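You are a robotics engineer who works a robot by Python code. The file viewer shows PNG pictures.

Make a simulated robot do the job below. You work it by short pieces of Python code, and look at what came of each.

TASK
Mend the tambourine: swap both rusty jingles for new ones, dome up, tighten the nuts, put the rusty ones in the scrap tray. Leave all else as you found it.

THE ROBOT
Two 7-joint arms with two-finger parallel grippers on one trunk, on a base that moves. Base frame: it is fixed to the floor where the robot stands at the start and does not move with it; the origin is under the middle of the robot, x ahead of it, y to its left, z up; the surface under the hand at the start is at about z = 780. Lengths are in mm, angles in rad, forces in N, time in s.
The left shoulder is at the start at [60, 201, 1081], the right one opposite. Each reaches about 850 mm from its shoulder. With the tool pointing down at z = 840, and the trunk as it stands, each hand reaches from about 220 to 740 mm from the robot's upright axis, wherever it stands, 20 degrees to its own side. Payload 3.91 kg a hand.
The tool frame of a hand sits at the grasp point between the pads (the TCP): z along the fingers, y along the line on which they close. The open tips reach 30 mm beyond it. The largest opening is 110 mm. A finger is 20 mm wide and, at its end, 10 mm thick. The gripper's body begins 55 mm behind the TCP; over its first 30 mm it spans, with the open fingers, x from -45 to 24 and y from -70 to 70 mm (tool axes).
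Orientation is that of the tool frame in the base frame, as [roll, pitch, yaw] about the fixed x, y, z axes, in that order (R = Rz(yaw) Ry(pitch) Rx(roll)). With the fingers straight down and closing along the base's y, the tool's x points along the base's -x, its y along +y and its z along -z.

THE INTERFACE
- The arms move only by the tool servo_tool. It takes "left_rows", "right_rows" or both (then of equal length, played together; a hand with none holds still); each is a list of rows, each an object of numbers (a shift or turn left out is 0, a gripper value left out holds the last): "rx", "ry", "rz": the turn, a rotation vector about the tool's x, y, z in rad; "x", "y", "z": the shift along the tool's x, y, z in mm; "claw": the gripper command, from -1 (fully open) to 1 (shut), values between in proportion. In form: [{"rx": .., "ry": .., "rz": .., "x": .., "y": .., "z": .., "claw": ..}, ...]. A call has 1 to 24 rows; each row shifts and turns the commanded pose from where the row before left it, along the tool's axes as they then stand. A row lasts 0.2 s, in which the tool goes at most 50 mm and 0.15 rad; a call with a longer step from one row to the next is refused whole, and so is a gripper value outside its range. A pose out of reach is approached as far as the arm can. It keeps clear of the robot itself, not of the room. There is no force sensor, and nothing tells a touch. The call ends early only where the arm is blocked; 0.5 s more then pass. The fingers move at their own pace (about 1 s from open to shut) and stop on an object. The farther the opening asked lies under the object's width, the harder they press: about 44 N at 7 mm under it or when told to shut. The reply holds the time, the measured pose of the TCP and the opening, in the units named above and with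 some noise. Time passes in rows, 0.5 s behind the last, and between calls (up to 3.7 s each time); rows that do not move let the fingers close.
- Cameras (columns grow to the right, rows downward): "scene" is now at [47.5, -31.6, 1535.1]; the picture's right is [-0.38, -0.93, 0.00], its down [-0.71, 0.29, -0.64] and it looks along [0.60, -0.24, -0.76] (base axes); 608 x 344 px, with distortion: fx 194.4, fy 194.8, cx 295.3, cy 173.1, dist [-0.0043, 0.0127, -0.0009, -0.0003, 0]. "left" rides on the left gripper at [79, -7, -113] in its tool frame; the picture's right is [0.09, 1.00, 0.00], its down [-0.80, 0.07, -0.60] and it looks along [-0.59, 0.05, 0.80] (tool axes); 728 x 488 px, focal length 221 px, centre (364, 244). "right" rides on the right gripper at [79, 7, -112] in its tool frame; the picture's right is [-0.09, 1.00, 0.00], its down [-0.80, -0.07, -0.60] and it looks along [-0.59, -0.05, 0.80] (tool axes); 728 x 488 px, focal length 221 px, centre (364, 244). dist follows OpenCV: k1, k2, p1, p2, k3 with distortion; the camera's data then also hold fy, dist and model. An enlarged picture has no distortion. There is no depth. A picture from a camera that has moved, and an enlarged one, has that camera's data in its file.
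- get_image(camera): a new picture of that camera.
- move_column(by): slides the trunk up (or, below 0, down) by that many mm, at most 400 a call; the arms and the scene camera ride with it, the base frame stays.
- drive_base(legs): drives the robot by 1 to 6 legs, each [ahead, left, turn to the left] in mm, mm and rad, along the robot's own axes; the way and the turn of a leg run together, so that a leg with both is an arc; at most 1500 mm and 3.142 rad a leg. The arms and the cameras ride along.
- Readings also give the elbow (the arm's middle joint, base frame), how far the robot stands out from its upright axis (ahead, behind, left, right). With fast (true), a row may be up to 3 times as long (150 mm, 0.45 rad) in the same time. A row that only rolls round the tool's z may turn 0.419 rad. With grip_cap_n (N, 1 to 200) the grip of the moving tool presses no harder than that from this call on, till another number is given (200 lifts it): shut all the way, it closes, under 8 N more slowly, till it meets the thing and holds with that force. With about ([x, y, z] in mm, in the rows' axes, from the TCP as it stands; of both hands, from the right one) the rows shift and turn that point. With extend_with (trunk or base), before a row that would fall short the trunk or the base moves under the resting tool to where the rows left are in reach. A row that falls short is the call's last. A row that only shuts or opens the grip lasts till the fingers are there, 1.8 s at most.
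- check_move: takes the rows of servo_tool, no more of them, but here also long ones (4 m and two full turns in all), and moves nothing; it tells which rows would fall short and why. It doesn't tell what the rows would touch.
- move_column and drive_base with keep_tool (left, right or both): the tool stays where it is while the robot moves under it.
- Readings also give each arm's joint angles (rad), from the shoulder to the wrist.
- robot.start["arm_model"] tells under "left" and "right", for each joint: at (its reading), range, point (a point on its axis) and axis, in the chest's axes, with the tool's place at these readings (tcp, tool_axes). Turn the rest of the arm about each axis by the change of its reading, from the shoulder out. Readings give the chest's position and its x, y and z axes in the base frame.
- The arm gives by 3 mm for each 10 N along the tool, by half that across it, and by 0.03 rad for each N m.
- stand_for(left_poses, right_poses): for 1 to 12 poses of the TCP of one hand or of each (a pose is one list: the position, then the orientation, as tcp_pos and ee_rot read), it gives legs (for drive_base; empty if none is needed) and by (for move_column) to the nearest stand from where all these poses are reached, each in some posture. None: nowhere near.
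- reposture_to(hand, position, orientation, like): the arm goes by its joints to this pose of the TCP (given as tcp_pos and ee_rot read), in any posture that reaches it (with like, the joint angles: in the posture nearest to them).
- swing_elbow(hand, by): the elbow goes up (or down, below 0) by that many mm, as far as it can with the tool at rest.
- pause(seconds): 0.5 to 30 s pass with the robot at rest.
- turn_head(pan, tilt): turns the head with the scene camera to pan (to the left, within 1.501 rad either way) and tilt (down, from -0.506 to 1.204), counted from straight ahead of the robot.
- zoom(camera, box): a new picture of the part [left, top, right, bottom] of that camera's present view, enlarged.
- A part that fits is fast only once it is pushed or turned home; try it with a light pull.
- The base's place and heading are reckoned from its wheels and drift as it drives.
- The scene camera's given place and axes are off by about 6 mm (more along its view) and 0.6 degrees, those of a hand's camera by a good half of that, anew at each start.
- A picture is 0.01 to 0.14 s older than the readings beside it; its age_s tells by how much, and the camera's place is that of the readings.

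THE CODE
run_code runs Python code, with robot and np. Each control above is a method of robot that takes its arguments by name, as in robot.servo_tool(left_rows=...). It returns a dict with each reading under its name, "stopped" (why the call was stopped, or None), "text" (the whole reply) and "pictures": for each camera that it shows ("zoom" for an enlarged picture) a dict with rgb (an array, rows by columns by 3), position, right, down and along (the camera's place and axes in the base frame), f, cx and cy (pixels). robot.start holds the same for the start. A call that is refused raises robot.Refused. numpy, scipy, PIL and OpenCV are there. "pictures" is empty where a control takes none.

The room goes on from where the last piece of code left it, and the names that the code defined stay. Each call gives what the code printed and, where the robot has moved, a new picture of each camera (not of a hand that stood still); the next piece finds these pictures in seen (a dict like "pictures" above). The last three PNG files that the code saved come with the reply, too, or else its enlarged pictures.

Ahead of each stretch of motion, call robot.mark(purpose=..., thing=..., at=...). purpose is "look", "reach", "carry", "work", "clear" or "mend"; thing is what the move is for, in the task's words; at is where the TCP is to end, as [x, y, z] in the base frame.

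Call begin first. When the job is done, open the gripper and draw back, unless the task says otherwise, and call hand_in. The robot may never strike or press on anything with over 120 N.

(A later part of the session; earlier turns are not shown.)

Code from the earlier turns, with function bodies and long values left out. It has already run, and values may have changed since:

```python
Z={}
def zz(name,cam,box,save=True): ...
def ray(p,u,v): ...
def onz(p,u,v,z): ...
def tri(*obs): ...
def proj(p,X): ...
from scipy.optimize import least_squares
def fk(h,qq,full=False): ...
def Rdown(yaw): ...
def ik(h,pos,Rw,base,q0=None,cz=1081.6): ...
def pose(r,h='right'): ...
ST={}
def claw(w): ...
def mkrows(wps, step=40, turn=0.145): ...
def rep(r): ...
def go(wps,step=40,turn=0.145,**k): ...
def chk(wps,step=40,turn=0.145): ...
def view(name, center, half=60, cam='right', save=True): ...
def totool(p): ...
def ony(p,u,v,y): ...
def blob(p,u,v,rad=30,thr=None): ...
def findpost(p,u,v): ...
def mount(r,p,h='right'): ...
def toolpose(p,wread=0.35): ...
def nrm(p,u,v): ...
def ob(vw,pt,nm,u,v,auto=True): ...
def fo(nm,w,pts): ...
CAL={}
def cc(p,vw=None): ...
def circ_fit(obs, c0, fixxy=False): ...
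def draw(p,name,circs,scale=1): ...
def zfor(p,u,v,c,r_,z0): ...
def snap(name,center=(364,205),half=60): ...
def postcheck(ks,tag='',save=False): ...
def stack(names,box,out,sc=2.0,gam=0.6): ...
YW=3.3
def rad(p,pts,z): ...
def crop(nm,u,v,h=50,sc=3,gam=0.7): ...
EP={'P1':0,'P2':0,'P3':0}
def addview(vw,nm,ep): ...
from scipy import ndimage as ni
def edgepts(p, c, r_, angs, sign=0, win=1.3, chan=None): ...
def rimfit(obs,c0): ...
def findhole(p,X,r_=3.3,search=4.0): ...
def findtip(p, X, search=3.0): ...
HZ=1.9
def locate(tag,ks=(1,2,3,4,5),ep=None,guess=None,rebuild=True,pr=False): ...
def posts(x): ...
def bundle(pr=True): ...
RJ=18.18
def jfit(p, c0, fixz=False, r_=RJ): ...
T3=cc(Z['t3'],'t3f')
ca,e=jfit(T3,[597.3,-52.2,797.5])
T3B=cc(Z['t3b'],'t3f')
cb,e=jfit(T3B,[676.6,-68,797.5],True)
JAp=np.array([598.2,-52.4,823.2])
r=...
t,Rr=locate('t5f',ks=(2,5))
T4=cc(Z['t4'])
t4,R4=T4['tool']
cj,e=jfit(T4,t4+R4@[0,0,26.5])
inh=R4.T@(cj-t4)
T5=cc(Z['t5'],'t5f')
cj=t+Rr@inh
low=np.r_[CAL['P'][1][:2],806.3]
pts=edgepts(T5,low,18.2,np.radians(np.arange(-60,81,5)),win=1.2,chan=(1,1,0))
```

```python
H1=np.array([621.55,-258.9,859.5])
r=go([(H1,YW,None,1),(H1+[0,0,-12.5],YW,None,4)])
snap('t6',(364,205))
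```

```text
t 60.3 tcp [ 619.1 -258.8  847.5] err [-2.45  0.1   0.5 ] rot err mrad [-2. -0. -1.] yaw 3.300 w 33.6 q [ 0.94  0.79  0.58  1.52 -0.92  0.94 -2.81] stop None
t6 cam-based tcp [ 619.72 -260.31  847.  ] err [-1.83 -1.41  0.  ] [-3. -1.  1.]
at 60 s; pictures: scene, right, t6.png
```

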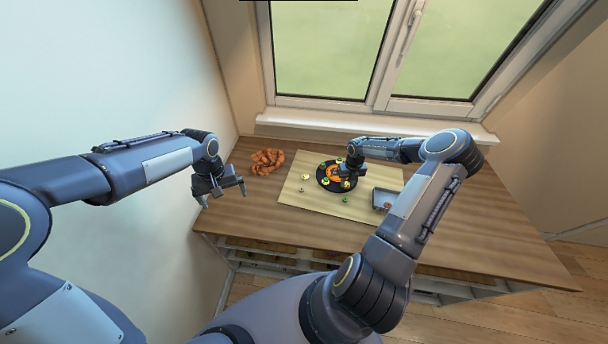

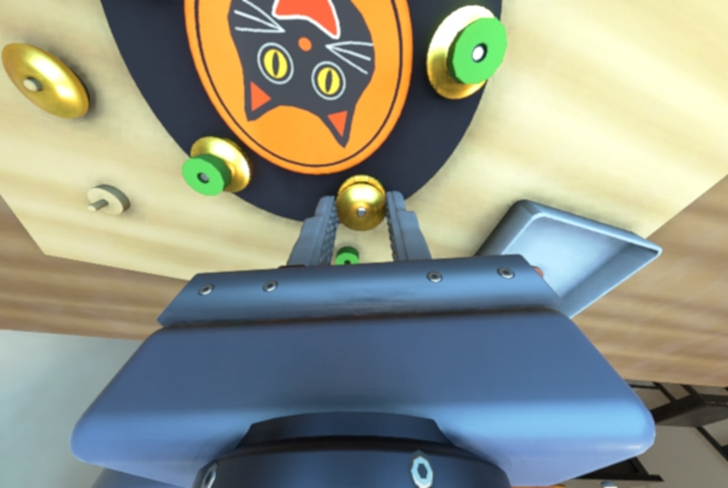

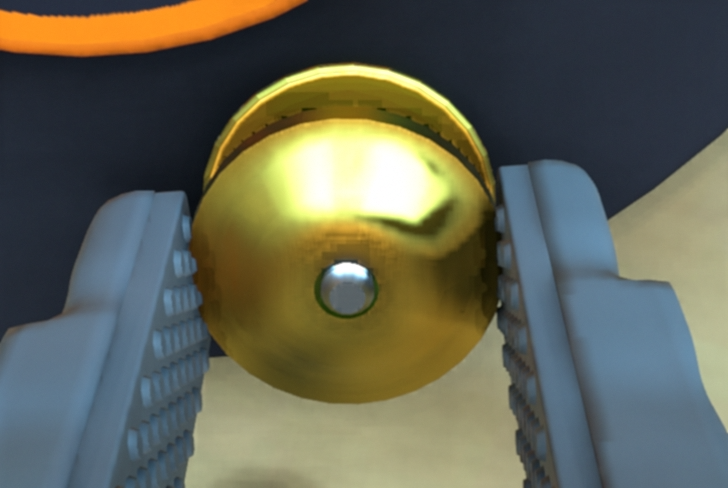

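```python
r=go([((621.6,-258.9,836.8),YW,None,3)])
robot.mark(purpose='clear',thing='new jingle',at=[621.6,-258.9,850])
r=go([((621.6,-258.9,836.8),YW,claw(46),1),((621.6,-258.9,852),YW,None,1)])
snap('u1',(364,205))
YN=YW-np.radians(18)
NG=np.array([553.9,-249.6,820.0])
robot.mark(purpose='reach',thing='nut of the near jingle',at=list(NG))
r=go([((575,-253,850),YW-0.05,None,2),(NG+[2,0,20],YN,claw(38),2),(NG,YN,None,2)])
snap('u2',(364,215))
U=cc(Z['u2']);t,Rr=U['tool'];c,r_,e=findhole(U,np.array([552.7,-250.3,800.7]));print('nut',c,r_,e,'in tool',Rr.T@(c-t))
```

```text
t 61.2 tcp [ 620.  -259.5  837.1] err [-1.6 -0.6  0.3] rot err mrad [-4. -1.  1.] yaw 3.300 w 33.6 q [ 0.94  0.81  0.57  1.52 -0.94  0.93 -2.81] stop None
t 62.5 tcp [ 619.7 -258.3  853.6] err [-1.9  0.6  1.6] rot err mrad [-2. -0.  1.] yaw 3.300 w 45.7 q [ 0.94  0.78  0.58  1.52 -0.91  0.95 -2.82] stop None
u1 cam-based tcp [ 620.11 -260.08  851.51] err [-1.49 -1.18 -0.49] [-2.  1.  1.]
t 64.2 tcp [ 551.5 -249.9  820.1] err [-2.4 -0.3  0.1] rot err mrad [-1.  2.  4.] yaw 2.986 w 39.8 q [ 0.94  0.72  0.47  1.79 -0.99  0.73 -2.36] stop None
u2 cam-based tcp [ 552.76 -250.84  820.74] err [-1.14 -1.24  0.74] [-1.  5.  5.]
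nut [ 552.43 -250.91  800.7 ] 3.326149591962272 0.027238071553464138 in tool [ 0.24  0.34 19.81]
at 64 s; pictures: scene, right, u1.png, u2.png
```

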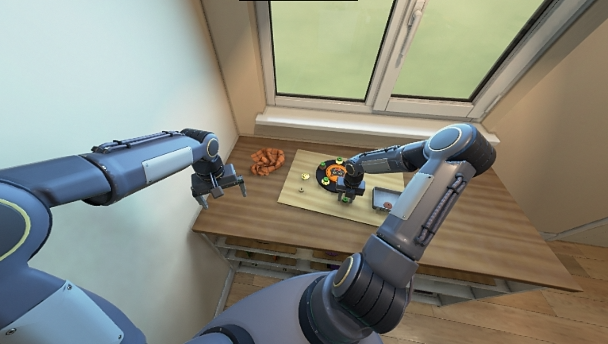

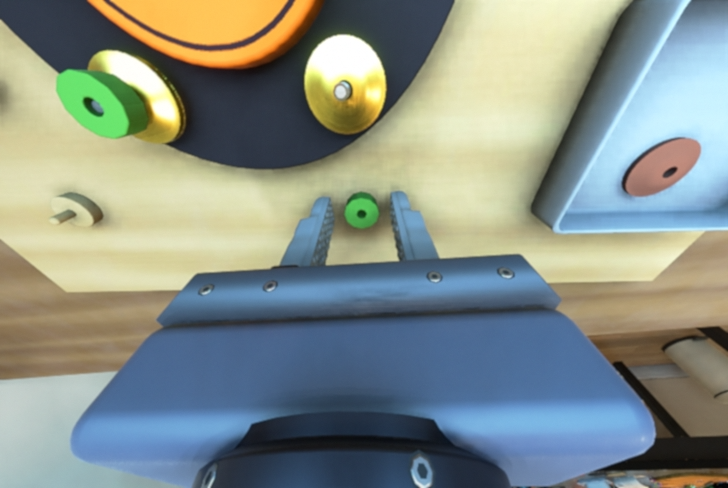

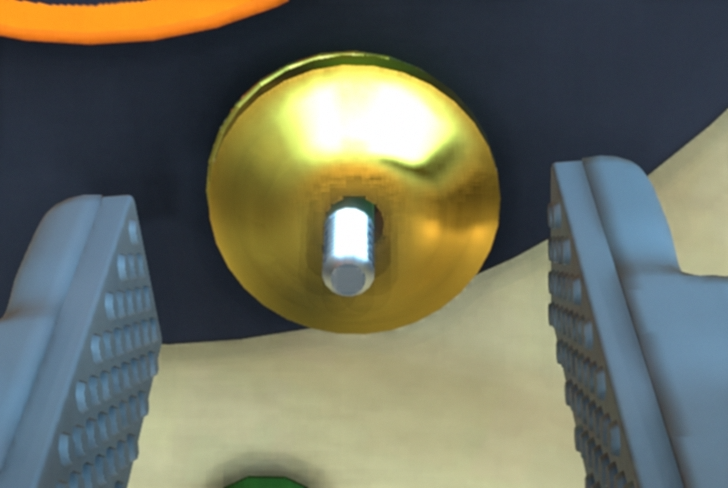

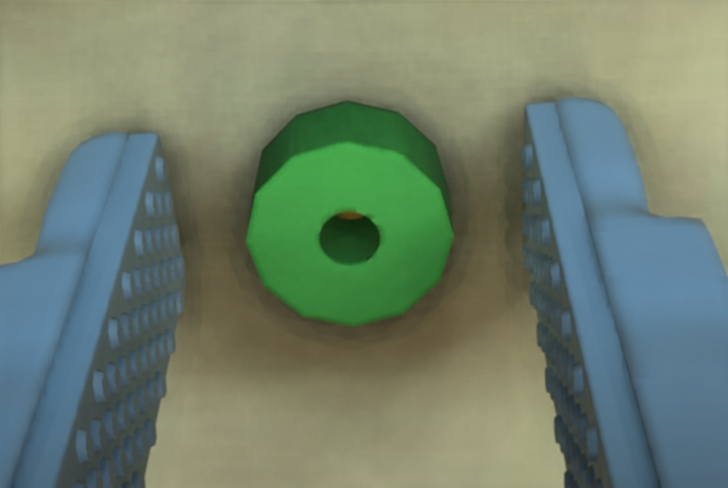

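```python
r=go([(NG,YN,1.0,1),(NG,YN,1.0,1)],grip_cap_n=40)
snap('u3',(364,215))
t,Rr=locate('u3f',ks=(1,5),ep=2)
print(CAL['P'][1])
robot.mark(purpose='carry',thing='nut of the near jingle',at=[621,-260,853])
H1=np.r_[CAL['P'][1][:2]+[1.0,0.9],865.5]
r=go([(NG+[4,0,30],YN,None,1),((575,-253,870),YN+0.1,None,1),(H1+[-6,0,6],YW,None,2),(H1,YW,None,1)])
snap('u4',(364,215))
t,Rr=locate('u4f',ks=(2,5))
def nutinhand(nm,z=19.9):
    U=cc(Z[nm]);t,Rr=U['tool'];c,r_,e=findhole(U,t+Rr@[0,0,z]);return Rr.T@(c-t),r_,e
inh,r_,e=nutinhand('u4');print('nut in hand',inh,r_,e)
cb=t+Rr@(inh+[0,0,14]);print('nut foot',cb,'post',CAL['P'][1],'off',(cb-CAL['P'][1]))
```

```text
t 65.1 tcp [ 551.5 -250.3  820. ] err [-2.4 -0.7  0. ] rot err mrad [1. 4. 4.] yaw 2.986 w 20.4 q [ 0.94  0.72  0.47  1.79 -0.98  0.74 -2.37] stop None
u3 cam-based tcp [ 552.89 -251.29  820.56] err [-1.01 -1.69  0.56] [-1.  6.  5.]
 post 1 [0.  0.2]  
 post 5 [-0.05 -0.19] (np.float64(3.36), np.float64(0.009)) 
 tool [ 552.41 -250.94  820.63] tips [ 552.25 -250.93  790.63] minus cmd [-1.49 -1.34  0.63] cost 17.6
[ 620.9  -259.64  828.47]
t 66.5 tcp [ 622.2 -258.1  866.2] err [0.3  0.64 0.7 ] rot err mrad [ 5. -0.  2.] yaw 3.300 w 20.4 q [ 0.95  0.76  0.6   1.52 -0.89  0.97 -2.84] stop None
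u4 cam-based tcp [ 621.09 -259.53  866.46] err [-0.8  -0.79  0.96] [ 4. -0.  3.]
 post 2 [-0.66  0.85] (np.float64(3.36), np.float64(0.011)) 
 post 5 [-0.55  1.14] (np.float64(3.36), np.float64(0.016)) 
 tool [ 621.74 -259.48  866.21] tips [ 621.75 -259.37  836.21] minus cmd [-0.15 -0.75  0.71] cost 19.5
nut in hand [ 0.19  0.01 19.9 ] 3.279904271236229 0.08166101378872548
nut foot [ 621.94 -259.34  832.31] post [ 620.52 -259.12  828.41] off [ 1.42 -0.22  3.9 ]
at 67 s; pictures: scene, right, u3.png, u4.png
```

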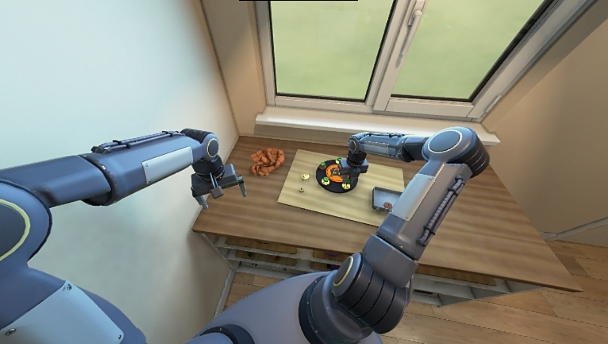

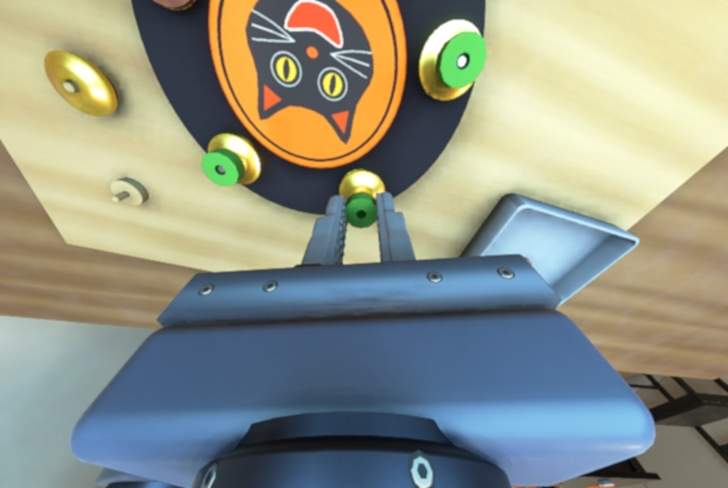

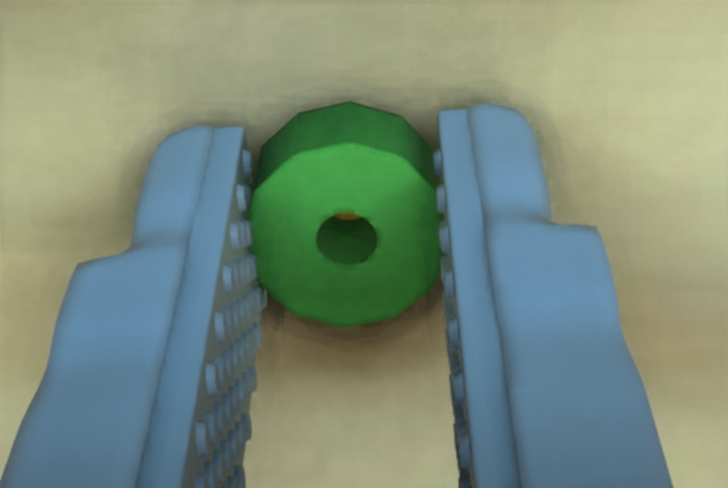

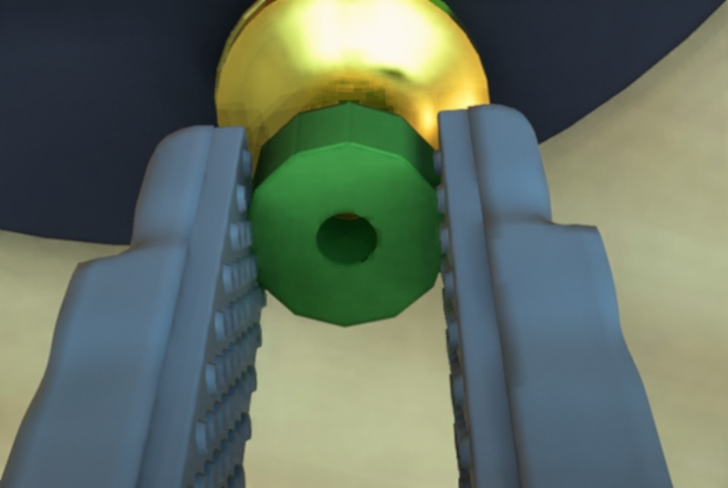

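```python
N1=np.array([621.0,-258.5,863.5])
r=go([(N1,YW,None,1),(N1+[0.2,0,-5.5],YW,None,3)])
snap('u5',(364,215))
t,Rr=locate('u5f',ks=(2,5))
inh,r_,e=nutinhand('u5');cb=t+Rr@(inh+[0,0,14]);print(inh,'nut foot',cb,'post',CAL['P'][1],'off',(cb-CAL['P'][1]))
```

```text
t 67.8 tcp [ 620.8 -259.5  860. ] err [-0.4 -1.   2. ] rot err mrad [ 3. -1.  2.] yaw 3.300 w 20.4 q [ 0.94  0.77  0.59  1.52 -0.9   0.96 -2.83] stop None
u5 cam-based tcp [ 620.66 -258.69  857.38] err [-0.54 -0.19 -0.62] [ 2. -0. -1.]
 post 2 [-0.17  0.08] (np.float64(3.34), np.float64(0.01)) 
 post 5 [ 0.43 -0.24] (np.float64(3.34), np.float64(0.016)) 
 tool [ 620.71 -259.07  858.68] tips [ 620.72 -259.    828.68] minus cmd [-0.49 -0.57  0.68] cost 20.9
[ 0.17  0.02 19.9 ] nut foot [ 620.9  -258.98  824.78] post [ 620.51 -259.08  828.35] off [ 0.39  0.1  -3.57]
at 68 s; pictures: scene, right, u5.png
```

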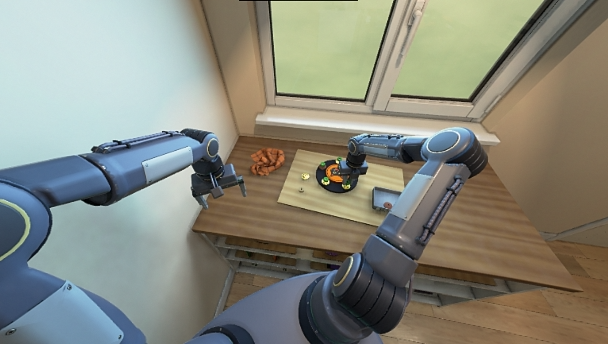

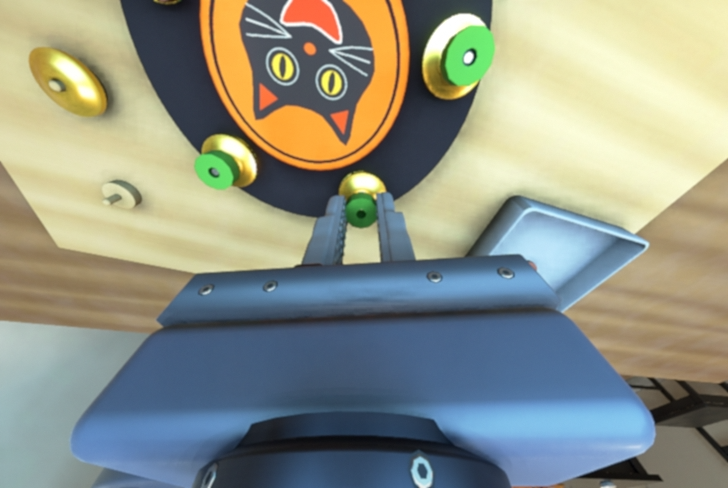

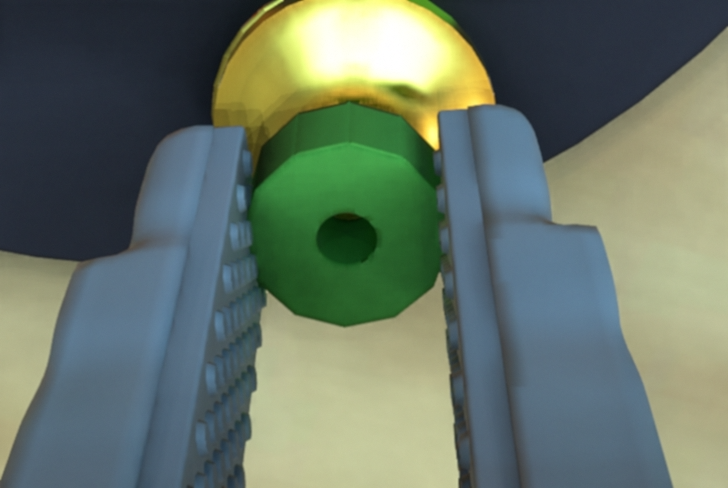

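```python
N1=np.array([621.2,-258.6,850.4])
r=go([(N1,YW,None,3)])
snap('u6',(364,215))
robot.mark(purpose='work',thing='nut of the near jingle',at=[621,-259,850])
r=go([(N1,YW-2*np.pi,None)],turn=0.32)
snap('u7',(364,215))
t,Rr=locate('u7f',ks=(2,5),ep=3);print(CAL['x'][10:10+12].reshape(-1,3)*[1,1,180/np.pi])
stack(['q1','r3','u6','u7'],(305,180,385,280),'cmp',4.0)
```

```text
t 68.7 tcp [ 621.  -260.1  853.9] err [-0.2 -1.5  3.5] rot err mrad [-2. -1. -0.] yaw 3.300 w 20.4 q [ 0.94  0.78  0.58  1.52 -0.92  0.95 -2.82] stop None
u6 cam-based tcp [ 620.   -259.79  852.35] err [-1.2  -1.19  1.95] [-3. -2.  1.]
t 73.2 tcp [ 620.6 -260.1  852.6] err [-0.6 -1.5  2.2] rot err mrad [-2.  3. -0.] yaw -2.983 w 20.3 q [ 0.06  0.86 -0.8   1.52  0.41  0.77  2.57] stop None
u7 cam-based tcp [ 620.75 -258.53  851.29] err [-0.45  0.07  0.89] [-3.  4. -2.]
 post 2 [-0.32  0.05] (np.float64(3.33), np.float64(0.014)) 
 post 5 [ 0.55 -0.66] (np.float64(3.33), np.float64(0.015)) 
 tool [ 620.7  -259.08  852.45] tips [ 620.61 -259.15  822.45] minus cmd [-0.5  -0.48  2.05] cost 22.4
[[ 697.49 -224.76 -155.64]
 [ 695.03 -224.34 -154.41]
 [ 694.75 -223.66 -154.5 ]
 [ 694.75 -223.89 -154.67]]
at 73 s; pictures: scene, right, u6.png, u7.png, cmp.png
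```

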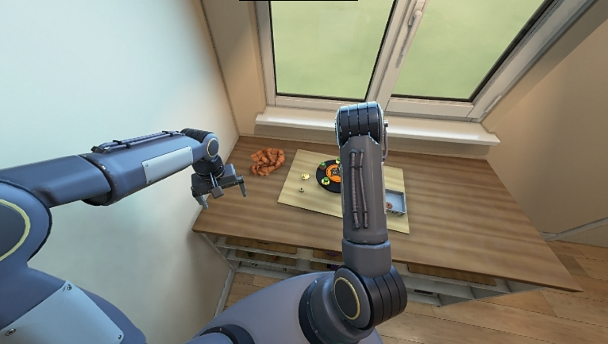

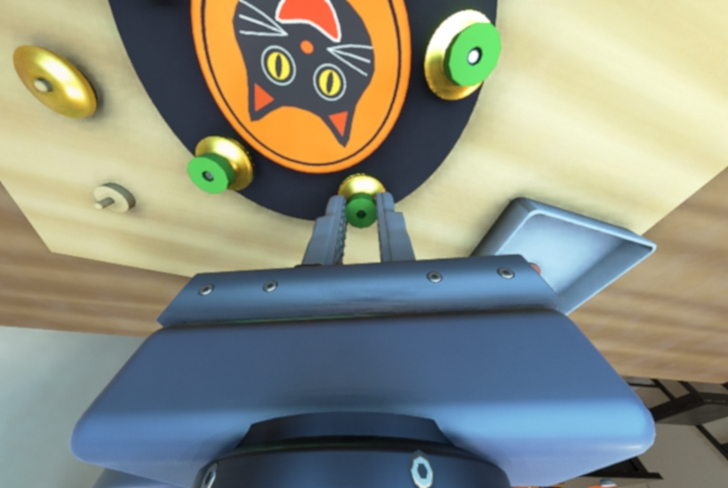

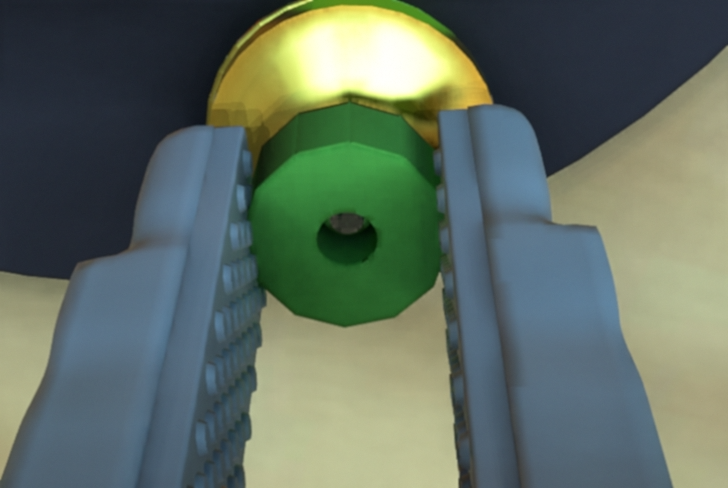

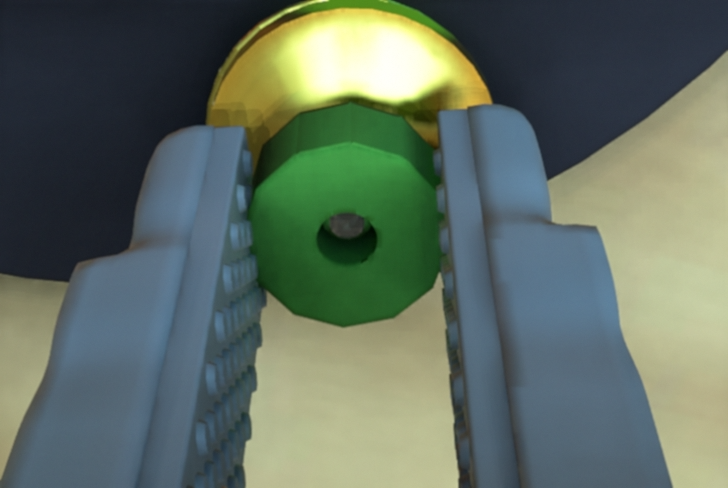

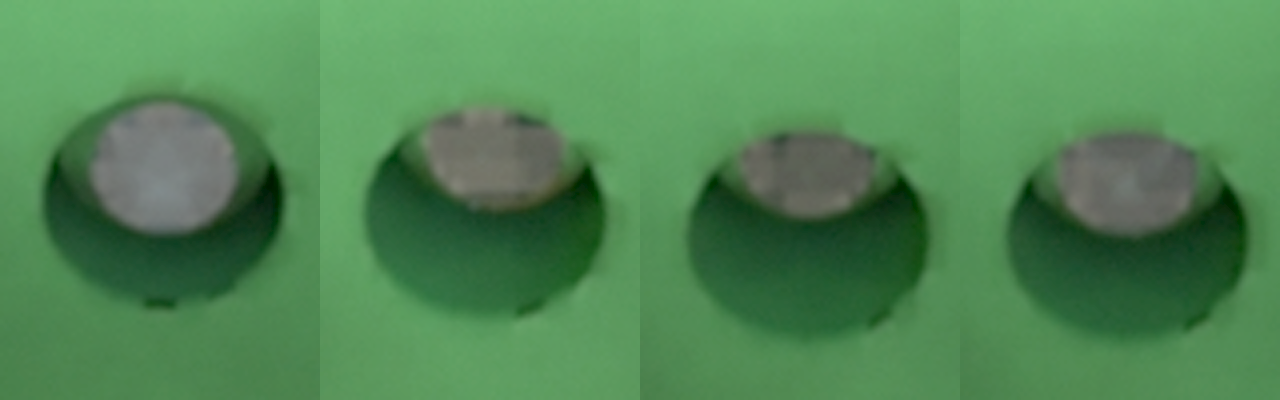

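```python
def stroke(N,y_from,y_hi,y_lo,press=2.4,turn=0.32):
    return go([(N,y_from,claw(36),1),(N,y_hi,None)],turn=0.41), go([(N,y_hi,1.0,1),(N-[0,0,press],y_hi,None,1),(N-[0,0,press],y_lo,None)],turn=turn)
def regrip_turn(N,y_hi,y_lo,press=2.4,turn=0.32):
    y=ST['yaw'];n=int(np.ceil(abs(y_hi-y)/0.41));m=int(np.ceil(abs(y_hi-y_lo)/turn))
    Pn=ST['p'].copy();wp=[(Pn,y,claw(36),1)]
    if np.linalg.norm(Pn-N)>1e-6: wp.append((N,y,None,1))
    go(wp+[(N,y_hi,None,n),(N,y_hi,1.0,1)],turn=0.419)
    return go([(N-[0,0,press],y_hi,None,1),(N-[0,0,press],y_lo,None,m)],turn=0.419)
r=regrip_turn(N1,YW,YW-2*np.pi)
snap('u8',(364,215))
t,Rr=locate('u8f',ks=(2,5),ep=4);print(CAL['x'][10:10+15].reshape(-1,3)*[1,1,180/np.pi])
stack(['q1','u6','u7','u8'],(305,180,385,280),'cmp',4.0)
```

```text
t 78.1 tcp [ 619.7 -258.4  851.4] err [-1.5  0.2  1. ] rot err mrad [-5. -5.  2.] yaw 3.300 w 20.4 q [ 0.94  0.78  0.58  1.52 -0.92  0.94 -2.82] stop None
t 82.8 tcp [ 620.5 -259.1  850.4] err [-0.7 -0.5  2.4] rot err mrad [-2.  1.  1.] yaw -2.983 w 20.2 q [ 0.06  0.86 -0.81  1.52  0.43  0.77  2.56] stop None
u8 cam-based tcp [ 621.08 -258.46  850.71] err [-0.12  0.14  2.71] [-2.  2.  1.]
 post 2 [0.01 0.  ] (np.float64(3.36), np.float64(0.011)) 
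 post 5 [0.16 0.51] (np.float64(3.36), np.float64(0.018)) 
 tool [ 620.88 -258.69  850.33] tips [ 620.82 -258.75  820.33] minus cmd [-0.32 -0.09  2.33] cost 22.6
[[ 697.49 -224.76 -155.64]
 [ 695.03 -224.33 -154.41]
 [ 694.75 -223.66 -154.5 ]
 [ 694.76 -223.89 -154.67]
 [ 694.92 -223.74 -154.8 ]]
at 83 s; pictures: scene, u8.png, cmp.png
```

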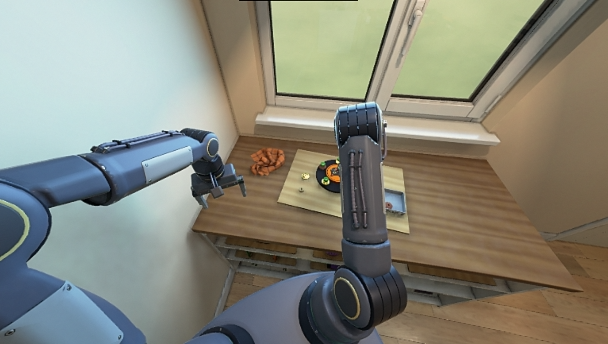

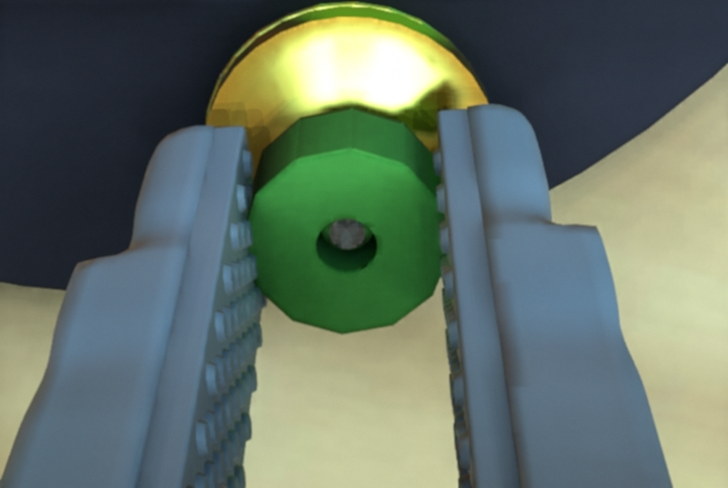

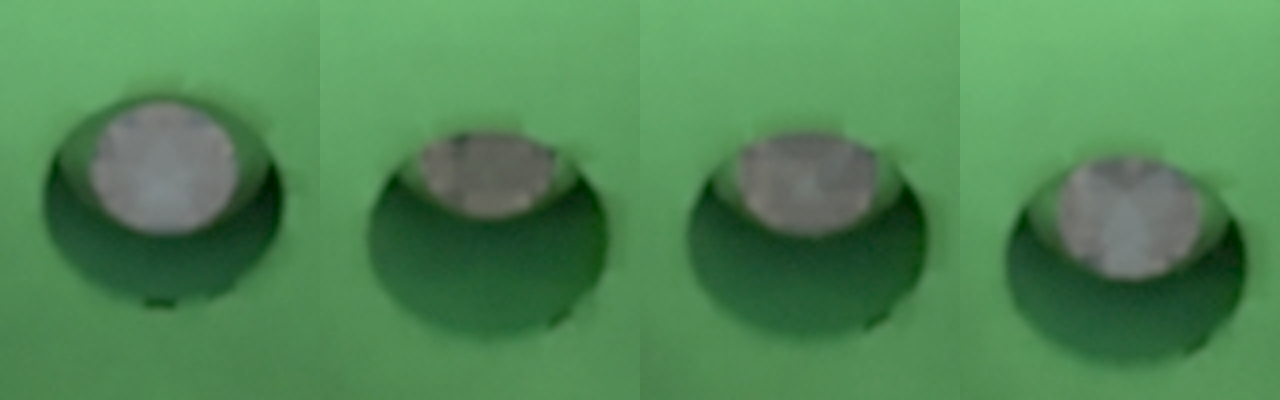

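```python
def tam(): 
    ne=max(EP.values())+1;return (CAL['x'][10:10+3*ne].reshape(-1,3)*[1,1,180/np.pi])[-3:]
def newep(): return max(EP.values())+1
N1=np.array([621.2,-258.6,849.8])
r=regrip_turn(N1,YW,YW-np.radians(290),press=3.0)
snap('u9',(364,215))
t,Rr=locate('u9f',ks=(2,3,4,5),ep=newep());print(tam())
stack(['q1','u7','u8','u9'],(305,180,385,280),'cmp',4.0)
```

```text
t 87.9 tcp [ 619.7 -259.1  851.2] err [-1.5 -0.5  1.4] rot err mrad [-0. -3.  2.] yaw 3.300 w 20.1 q [ 0.95  0.79  0.6   1.52 -0.93  0.95 -2.82] stop None
t 91.7 tcp [ 621.4 -260.8  849.3] err [ 0.2 -2.2  2.5] rot err mrad [-0. -2.  5.] yaw -1.761 w 20.3 q [ 0.24  0.77 -0.5   1.52  0.08  0.72  1.57] stop None
u9 cam-based tcp [ 619.9  -260.08  849.3 ] err [-1.3  -1.48  2.5 ] [-1. -2.  5.]
 post 2 [ 0.07 -0.92] (np.float64(3.34), np.float64(0.034)) 
 post 3 [-0.37 -0.7 ] (np.float64(3.36), np.float64(0.037)) 
 tool [ 620.42 -260.33  849.45] tips [ 620.49 -260.35  819.45] minus cmd [-0.78 -1.73  2.65] cost 22.7
[[ 694.76 -223.89 -154.67]
 [ 694.93 -223.75 -154.8 ]
 [ 694.71 -224.89 -154.54]]
at 92 s; pictures: scene, right, u9.png, cmp.png
```

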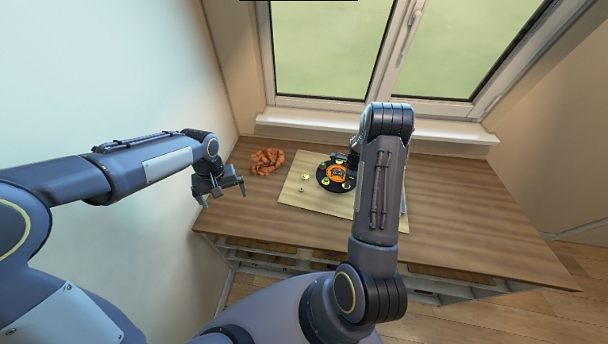

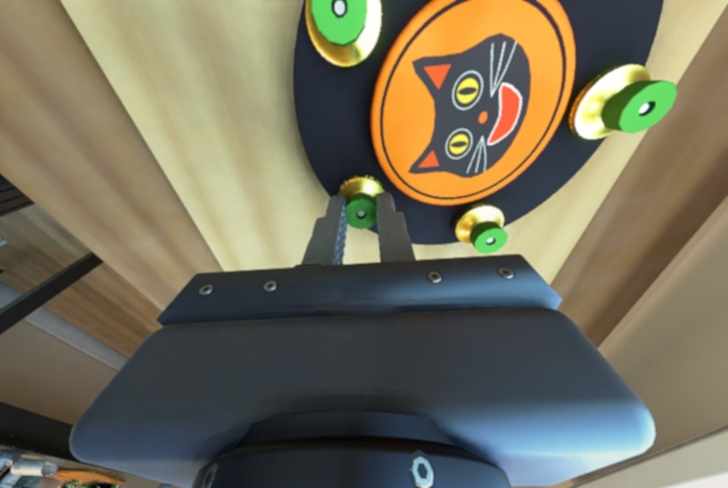

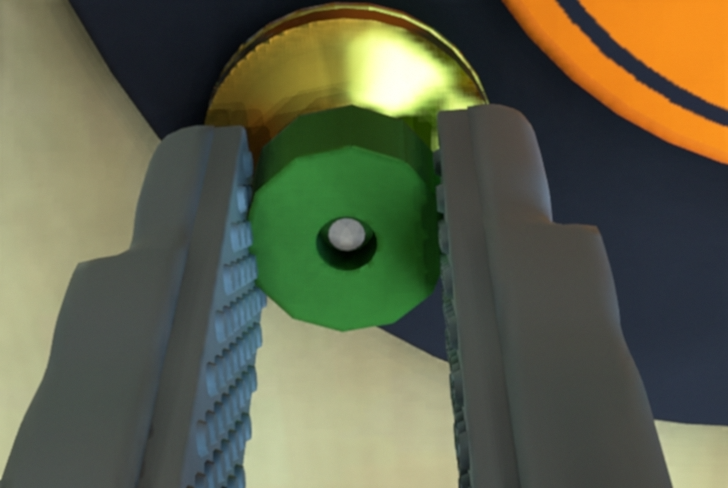

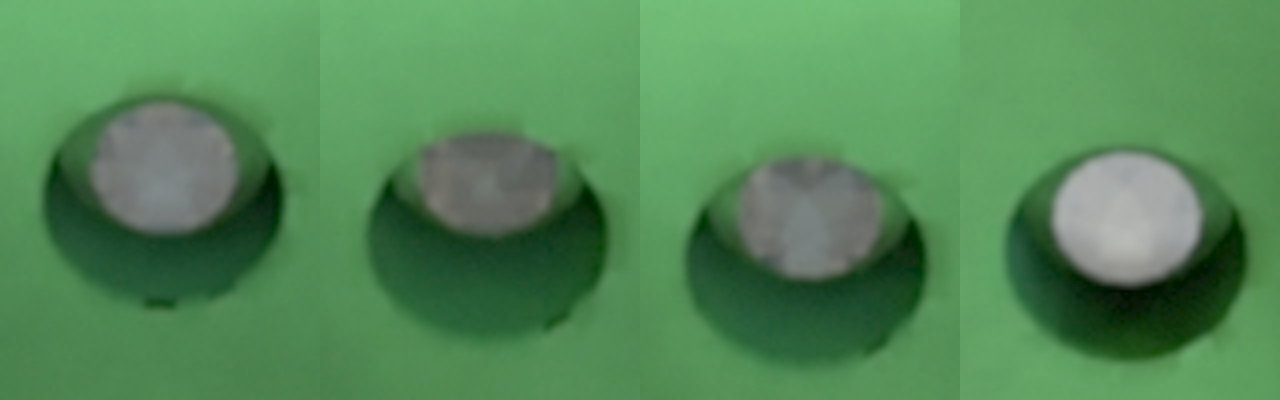

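```python
import io,contextlib
def quicktam(ks=(1,2,3,4,5),skip=()):
    # tambourine pose from the visible nut holes, with the read hand pose
    full=robot.get_image(camera='right')['pictures']['right'];full['tcp']=pose(ST['r']);c=cc(full);A=[];B=[]
    Pg=QT.get('P') or CAL['P']
    for k in ks:
        if k in skip: continue
        X=Pg[k]+[0,0,HZ]
        if (X-c['position'])@c['along']<=20: continue
        u,v=proj(c,X)
        if not(12<u<716 and 12<v<255): continue
        p=view('qt%d'%k,(u,v),save=False);cp=cc(p)
        Y,r_,e=findhole(cp,X,search=3.2)
        if not(abs(r_-3.33)<0.2 and e<0.1):
            im=p['rgb'].astype(float);g=(im[...,1]>1.35*im[...,0])&(im[...,1]>1.25*im[...,2])&(im[...,1]>60)
            if g.sum()<500: continue
            cy,cx=ni.center_of_mass(g);Y,r_,e=findhole(cp,onz(cp,cx,cy,X[2]-4)+[0,0,4],search=6)
            if not(abs(r_-3.33)<0.2 and e<0.1): continue
        A.append(CAL['PP'][0][k][:2]);B.append(Y[:2])
    A=np.array(A);B=np.array(B);a=A-A.mean(0);b=B-B.mean(0)
    th=np.arctan2((a[:,0]*b[:,1]-a[:,1]*b[:,0]).sum(),(a*b).sum());Rm=np.array([[np.cos(th),-np.sin(th)],[np.sin(th),np.cos(th)]])
    QT['P']={k:np.r_[Rm@(CAL['PP'][0][k][:2]-A.mean(0))+B.mean(0),CAL['P'][1][2]] for k in range(1,6)}
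    ctr=np.mean([QT['P'][k] for k in range(1,6)],0)
    return np.degrees(th),ctr[:2],len(A)
QT={};BARE=set()
th0,c0,n=quicktam();print(th0,c0,n)
Nt=ST['p'].copy()
for d in [40,10,10,8,8,8,8]:
    r=go([(Nt,ST['yaw']-np.radians(d),None)],turn=0.25)
    th,c,n=quicktam();print('   turned in all',round(np.degrees(YW-ST['yaw'])),'tambourine',round(th,2),c,n)
    if th<th0-1.2: break
snap('u10',(364,215))
stack(['q1','u8','u9','u10'],(305,180,385,280),'cmp',4.0)
```

```text
1.1953333712236411 [ 694.56 -224.88] 3
t 92.7 tcp [ 621.2 -260.6  849.2] err [ 0.  -2.   2.4] rot err mrad [-0.  1.  5.] yaw -2.460 w 20.3 q [ 0.14  0.82 -0.68  1.52  0.28  0.74  2.13] stop None
   turned in all 330 tambourine 1.11 [ 694.6  -224.48] 3
t 93.2 tcp [ 621.2 -260.6  849.2] err [ 0.  -2.   2.4] rot err mrad [ 0. -2.  7.] yaw -2.634 w 20.3 q [ 0.11  0.84 -0.72  1.52  0.33  0.74  2.27] stop None
   turned in all 340 tambourine 1.06 [ 695.03 -225.2 ] 2
t 93.7 tcp [ 621.2 -260.4  849.1] err [ 0.  -1.8  2.3] rot err mrad [-2.  0. 10.] yaw -2.809 w 20.3 q [ 0.09  0.85 -0.76  1.52  0.38  0.75  2.4 ] stop None
   turned in all 350 tambourine 1.13 [ 695.25 -224.63] 3
t 94.3 tcp [ 621.2 -260.4  849.1] err [ 0.  -1.8  2.3] rot err mrad [-1.  1.  4.] yaw -2.948 w 20.3 q [ 0.08  0.85 -0.78  1.52  0.39  0.76  2.54] stop None
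   turned in all 358 tambourine 1.1 [ 695.52 -225.21] 3
t 94.8 tcp [ 621.  -259.4  849. ] err [-0.2 -0.8  2.2] rot err mrad [-4. -1.  6.] yaw -3.088 w 20.3 q [ 0.06  0.87 -0.81  1.52  0.43  0.76  2.65] stop None
code39:50: RuntimeWarning: invalid value encountered in divide
  w=np.clip(g-0.6*g[i],0,None)*(np.abs(np.arange(61)-i)<8);out.append((w@uv)/w.sum())
Traceback (most recent call last):
  File "code56", line 31, in <module>
    th,c,n=quicktam();print('   turned in all',round(np.degrees(YW-ST['yaw'])),'tambourine',round(th,2),c,n)
           ~~~~~~~~^^
  File "code56", line 14, in quicktam
    Y,r_,e=findhole(cp,X,search=3.2)
           ~~~~~~~~^^^^^^^^^^^^^^^^^
  File "code40", line 16, in findhole
    s=least_squares(lambda x:np.linalg.norm(Y-x[:2],axis=1)-x[2],np.r_[c[:2],r_],loss='soft_l1',f_scale=0.05);c=np.r_[s.x[:2],c[2]]
ValueError: Residuals are not finite in the initial point.
at 95 s; pictures: scene, right, 237_zoom.png, 238_zoom.png, 239_zoom.png
```

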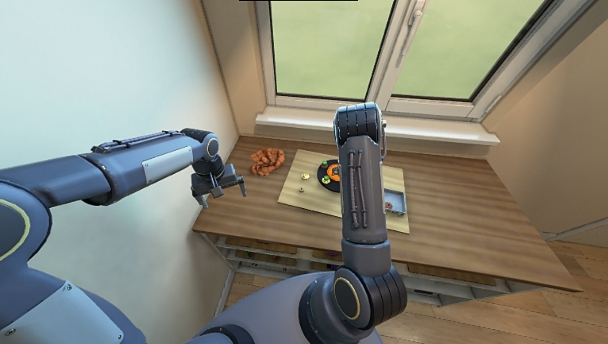

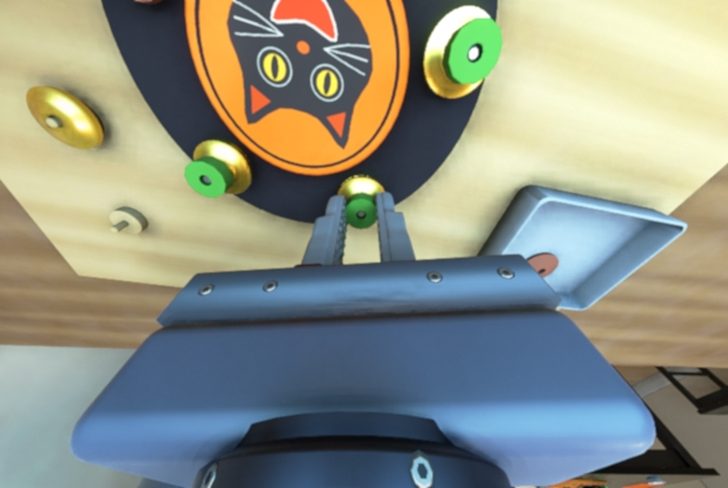

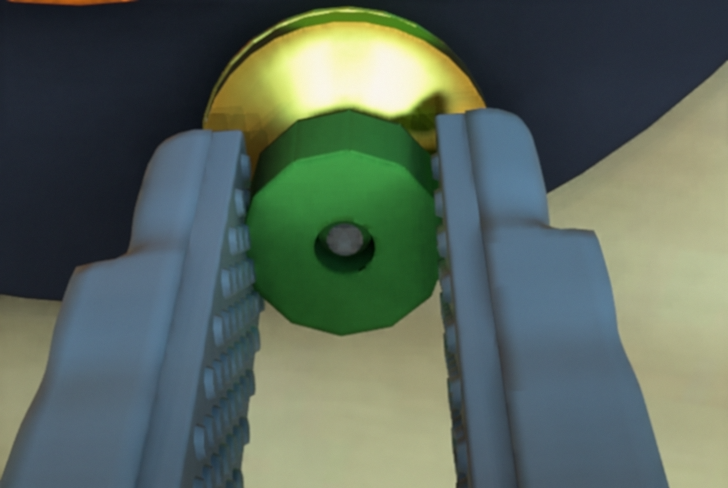

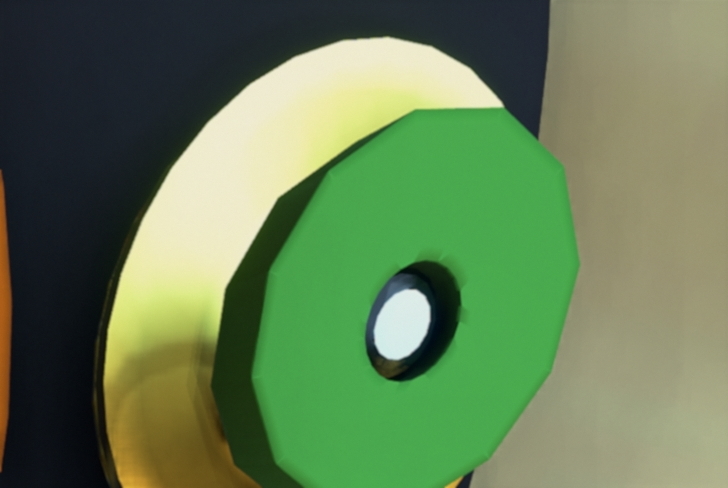

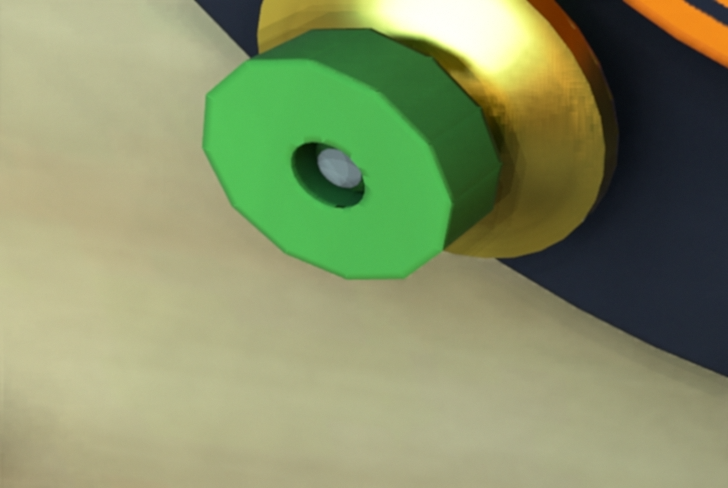

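```python
def findnut(cp,X):
    im=cp['rgb'].astype(float);g=(im[...,1]>1.35*im[...,0])&(im[...,1]>1.25*im[...,2])&(im[...,1]>45)
    g=ni.binary_opening(g,iterations=3);lab,n=ni.label(g)
    if n==0: return None
    k=lab==1+np.argmax(ni.sum(g,lab,range(1,n+1)));h=ni.binary_fill_holes(k)&~k
    h=ni.binary_opening(h,iterations=2)
    for G in ([onz(cp,*ni.center_of_mass(h)[::-1],X[2])] if h.sum()>30 else [])+[np.array(X)]:
        try:
            Y,r_,e=findhole(cp,G,search=2.8)
            if abs(r_-3.33)<0.2 and e<0.1: return Y
        except Exception: pass
    return None
def quicktam(ks=(1,2,3,4,5)):
    full=robot.get_image(camera='right')['pictures']['right'];full['tcp']=pose(ST['r']);c=cc(full);A=[];B=[]
    Pg=QT.get('P') or CAL['P']
    for k in ks:
        if k in BARE: continue
        X=Pg[k]+[0,0,HZ]
        if (X-c['position'])@c['along']<=20: continue
        u,v=proj(c,X)
        if not(12<u<716 and 12<v<255): continue
        Y=findnut(cc(view('qt%d'%k,(u,v),save=False)),X)
        if Y is not None: A.append(CAL['PP'][0][k][:2]);B.append(Y[:2])
    if len(A)<2: return np.nan,None,len(A)
    A=np.array(A);B=np.array(B);a=A-A.mean(0);b=B-B.mean(0)
    th=np.arctan2((a[:,0]*b[:,1]-a[:,1]*b[:,0]).sum(),(a*b).sum());Rm=np.array([[np.cos(th),-np.sin(th)],[np.sin(th),np.cos(th)]])
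    QT['P']={k:np.r_[Rm@(CAL['PP'][0][k][:2]-A.mean(0))+B.mean(0),CAL['P'][1][2]] for k in range(1,6)}
    return np.degrees(th),np.mean([QT['P'][k] for k in range(1,6)],0)[:2],len(A)
print(quicktam());print(QT['P'])
snap('u10',(364,215))
def depth(nm,c0):
    # post tip under the nut's top face, from the parallax in the hole
    U=cc(Z[nm]);t,Rr=U['tool'];c,r_,e=findhole(U,t+Rr@[0,0,c0])
    im=ni.gaussian_filter(U['rgb'].astype(float),(0.7,0.7,0));az=np.arctan2(*(U['position']-c)[1::-1])
    pts=edgepts(U,c-[0,0,2.4],2.04,az+np.radians(np.arange(130,231,5)),win=0.8,chan=(1,0,1))
    s=least_squares(lambda x:[np.linalg.norm((onz(U,u,v,c[2]-x[0])-c)[:2])-2.04 for u,v in pts],[2.],loss='soft_l1',f_scale=.05)
    return round(s.x[0],2)
print([(n,depth(n,z)) for n,z in [('q1',20),('q2',20),('q3',20),('u8',19),('u9',19),('u10',19)]])
stack(['q1','u8','u9','u10'],(305,180,385,280),'cmp',4.0)
```

```text
(np.float64(-3.58702232731543), array([ 697.71, -229.25]), 3)
{1: array([ 620.8 , -258.42,  828.28]), 2: array([ 701.69, -311.42,  828.28]), 3: array([ 777.08, -250.86,  828.28]), 4: array([ 742.79, -160.44,  828.28]), 5: array([ 646.2 , -165.11,  828.28])}
u10 cam-based tcp [ 620.97 -257.84  849.69] err [-0.23  0.76  2.89] [-1.  1.  9.]
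[('q1', np.float64(2.22)), ('q2', np.float64(2.26)), ('q3', np.float64(2.5)), ('u8', np.float64(2.82)), ('u9', np.float64(2.26)), ('u10', np.float64(2.09))]
at 95 s; pictures: u10.png, cmp.png
```

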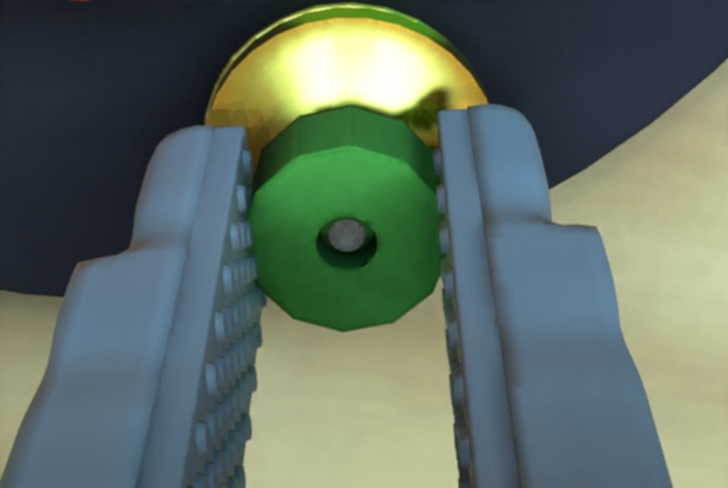

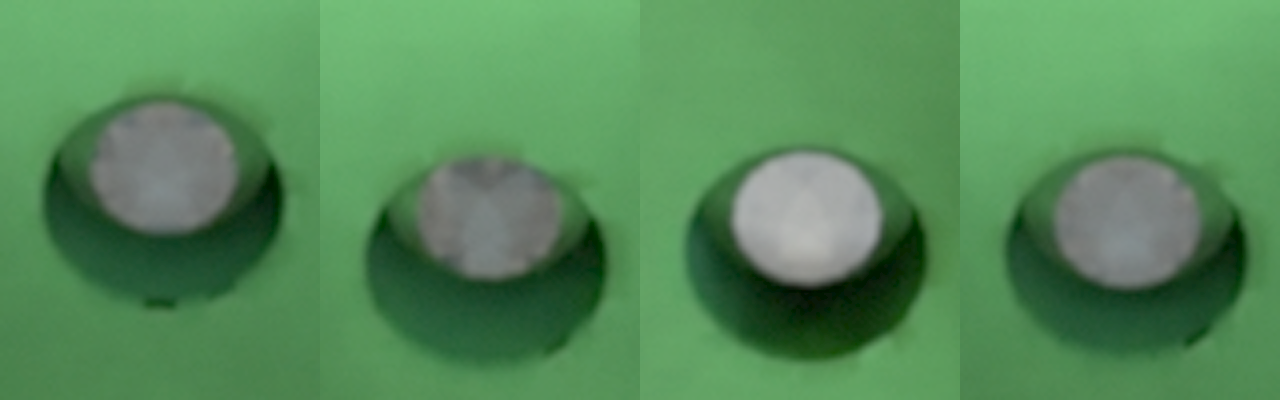

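```python
y=ST['yaw'];Y4=-3.2
P4=QT['P'][4];N4=np.r_[P4[:2]+[0.8,0.6],849.5]
chk([(N1+[0,0,20],y,None),(N4+[0,0,19],Y4,None),(N4,Y4,None),(N4,Y4+2*np.pi,None),(N4,Y4+2*np.pi+.2,None),(N4+[0,0,22],Y4+2*np.pi+.2,None)])
robot.mark(purpose='clear',thing='nut of the near jingle',at=list(N1+[0,0,20]))
r=go([(Nt,y,claw(38),1),(N1+[0,0,21],y,None,2)])
snap('v0',(364,205))
robot.mark(purpose='reach',thing='nut of the far rusty jingle',at=list(N4))
r=go([(N4+[-8,-6,22],Y4,None),(N4+[0,0,14],Y4,None,1)])
print([l for l in r['text'].split('\n') if 'allow' in l])
snap('v1',(364,215))
t,Rr=locate('v1f',ep=newep(),guess=QT['P']);print(tam(),CAL['P'][4])
```

```text
every row is in reach
t 96.3 tcp [ 619.8 -258.1  871.3] err [-1.4  0.5  0.5] rot err mrad [-2.  3.  0.] yaw -3.088 w 38.2 q [ 0.02  0.83 -0.84  1.53  0.41  0.81  2.67] stop None
v0 cam-based tcp [ 619.8  -257.93  871.84] err [-1.4   0.67  1.04] [-4.  2.  1.]
t 98.4 tcp [ 742.4 -161.1  863.6] err [-1.19 -1.26  0.1 ] rot err mrad [-4. -4.  2.] yaw -3.200 w 38.2 q [ 0.02  1.21 -0.98  0.87  0.62  1.18  3.  ] stop None
["right joints allow a turn about the tool's z of: [0.0, -6.283]"]
v1 cam-based tcp [ 741.8  -160.39  863.22] err [-1.79 -0.55 -0.28] [-4. -3.  7.]
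 post 2 [-0.25 -0.3 ] (np.float64(3.34), np.float64(0.032)) 
 post 3 [-0.56 -0.44] (np.float64(3.32), np.float64(0.014)) 
 post 4 [-0.61 -0.7 ] (np.float64(3.17), np.float64(0.085)) 
 tool [ 742.01 -160.64  863.62] tips [ 742.1  -160.78  833.62] minus cmd [-1.58 -0.8   0.12] cost 23.0
[[ 694.93 -223.75 -154.8 ]
 [ 694.7  -224.89 -154.53]
 [ 697.05 -229.97 -159.16]] [ 742.04 -161.12  828.26]
at 98 s; pictures: scene, right, v0.png, v1.png
```

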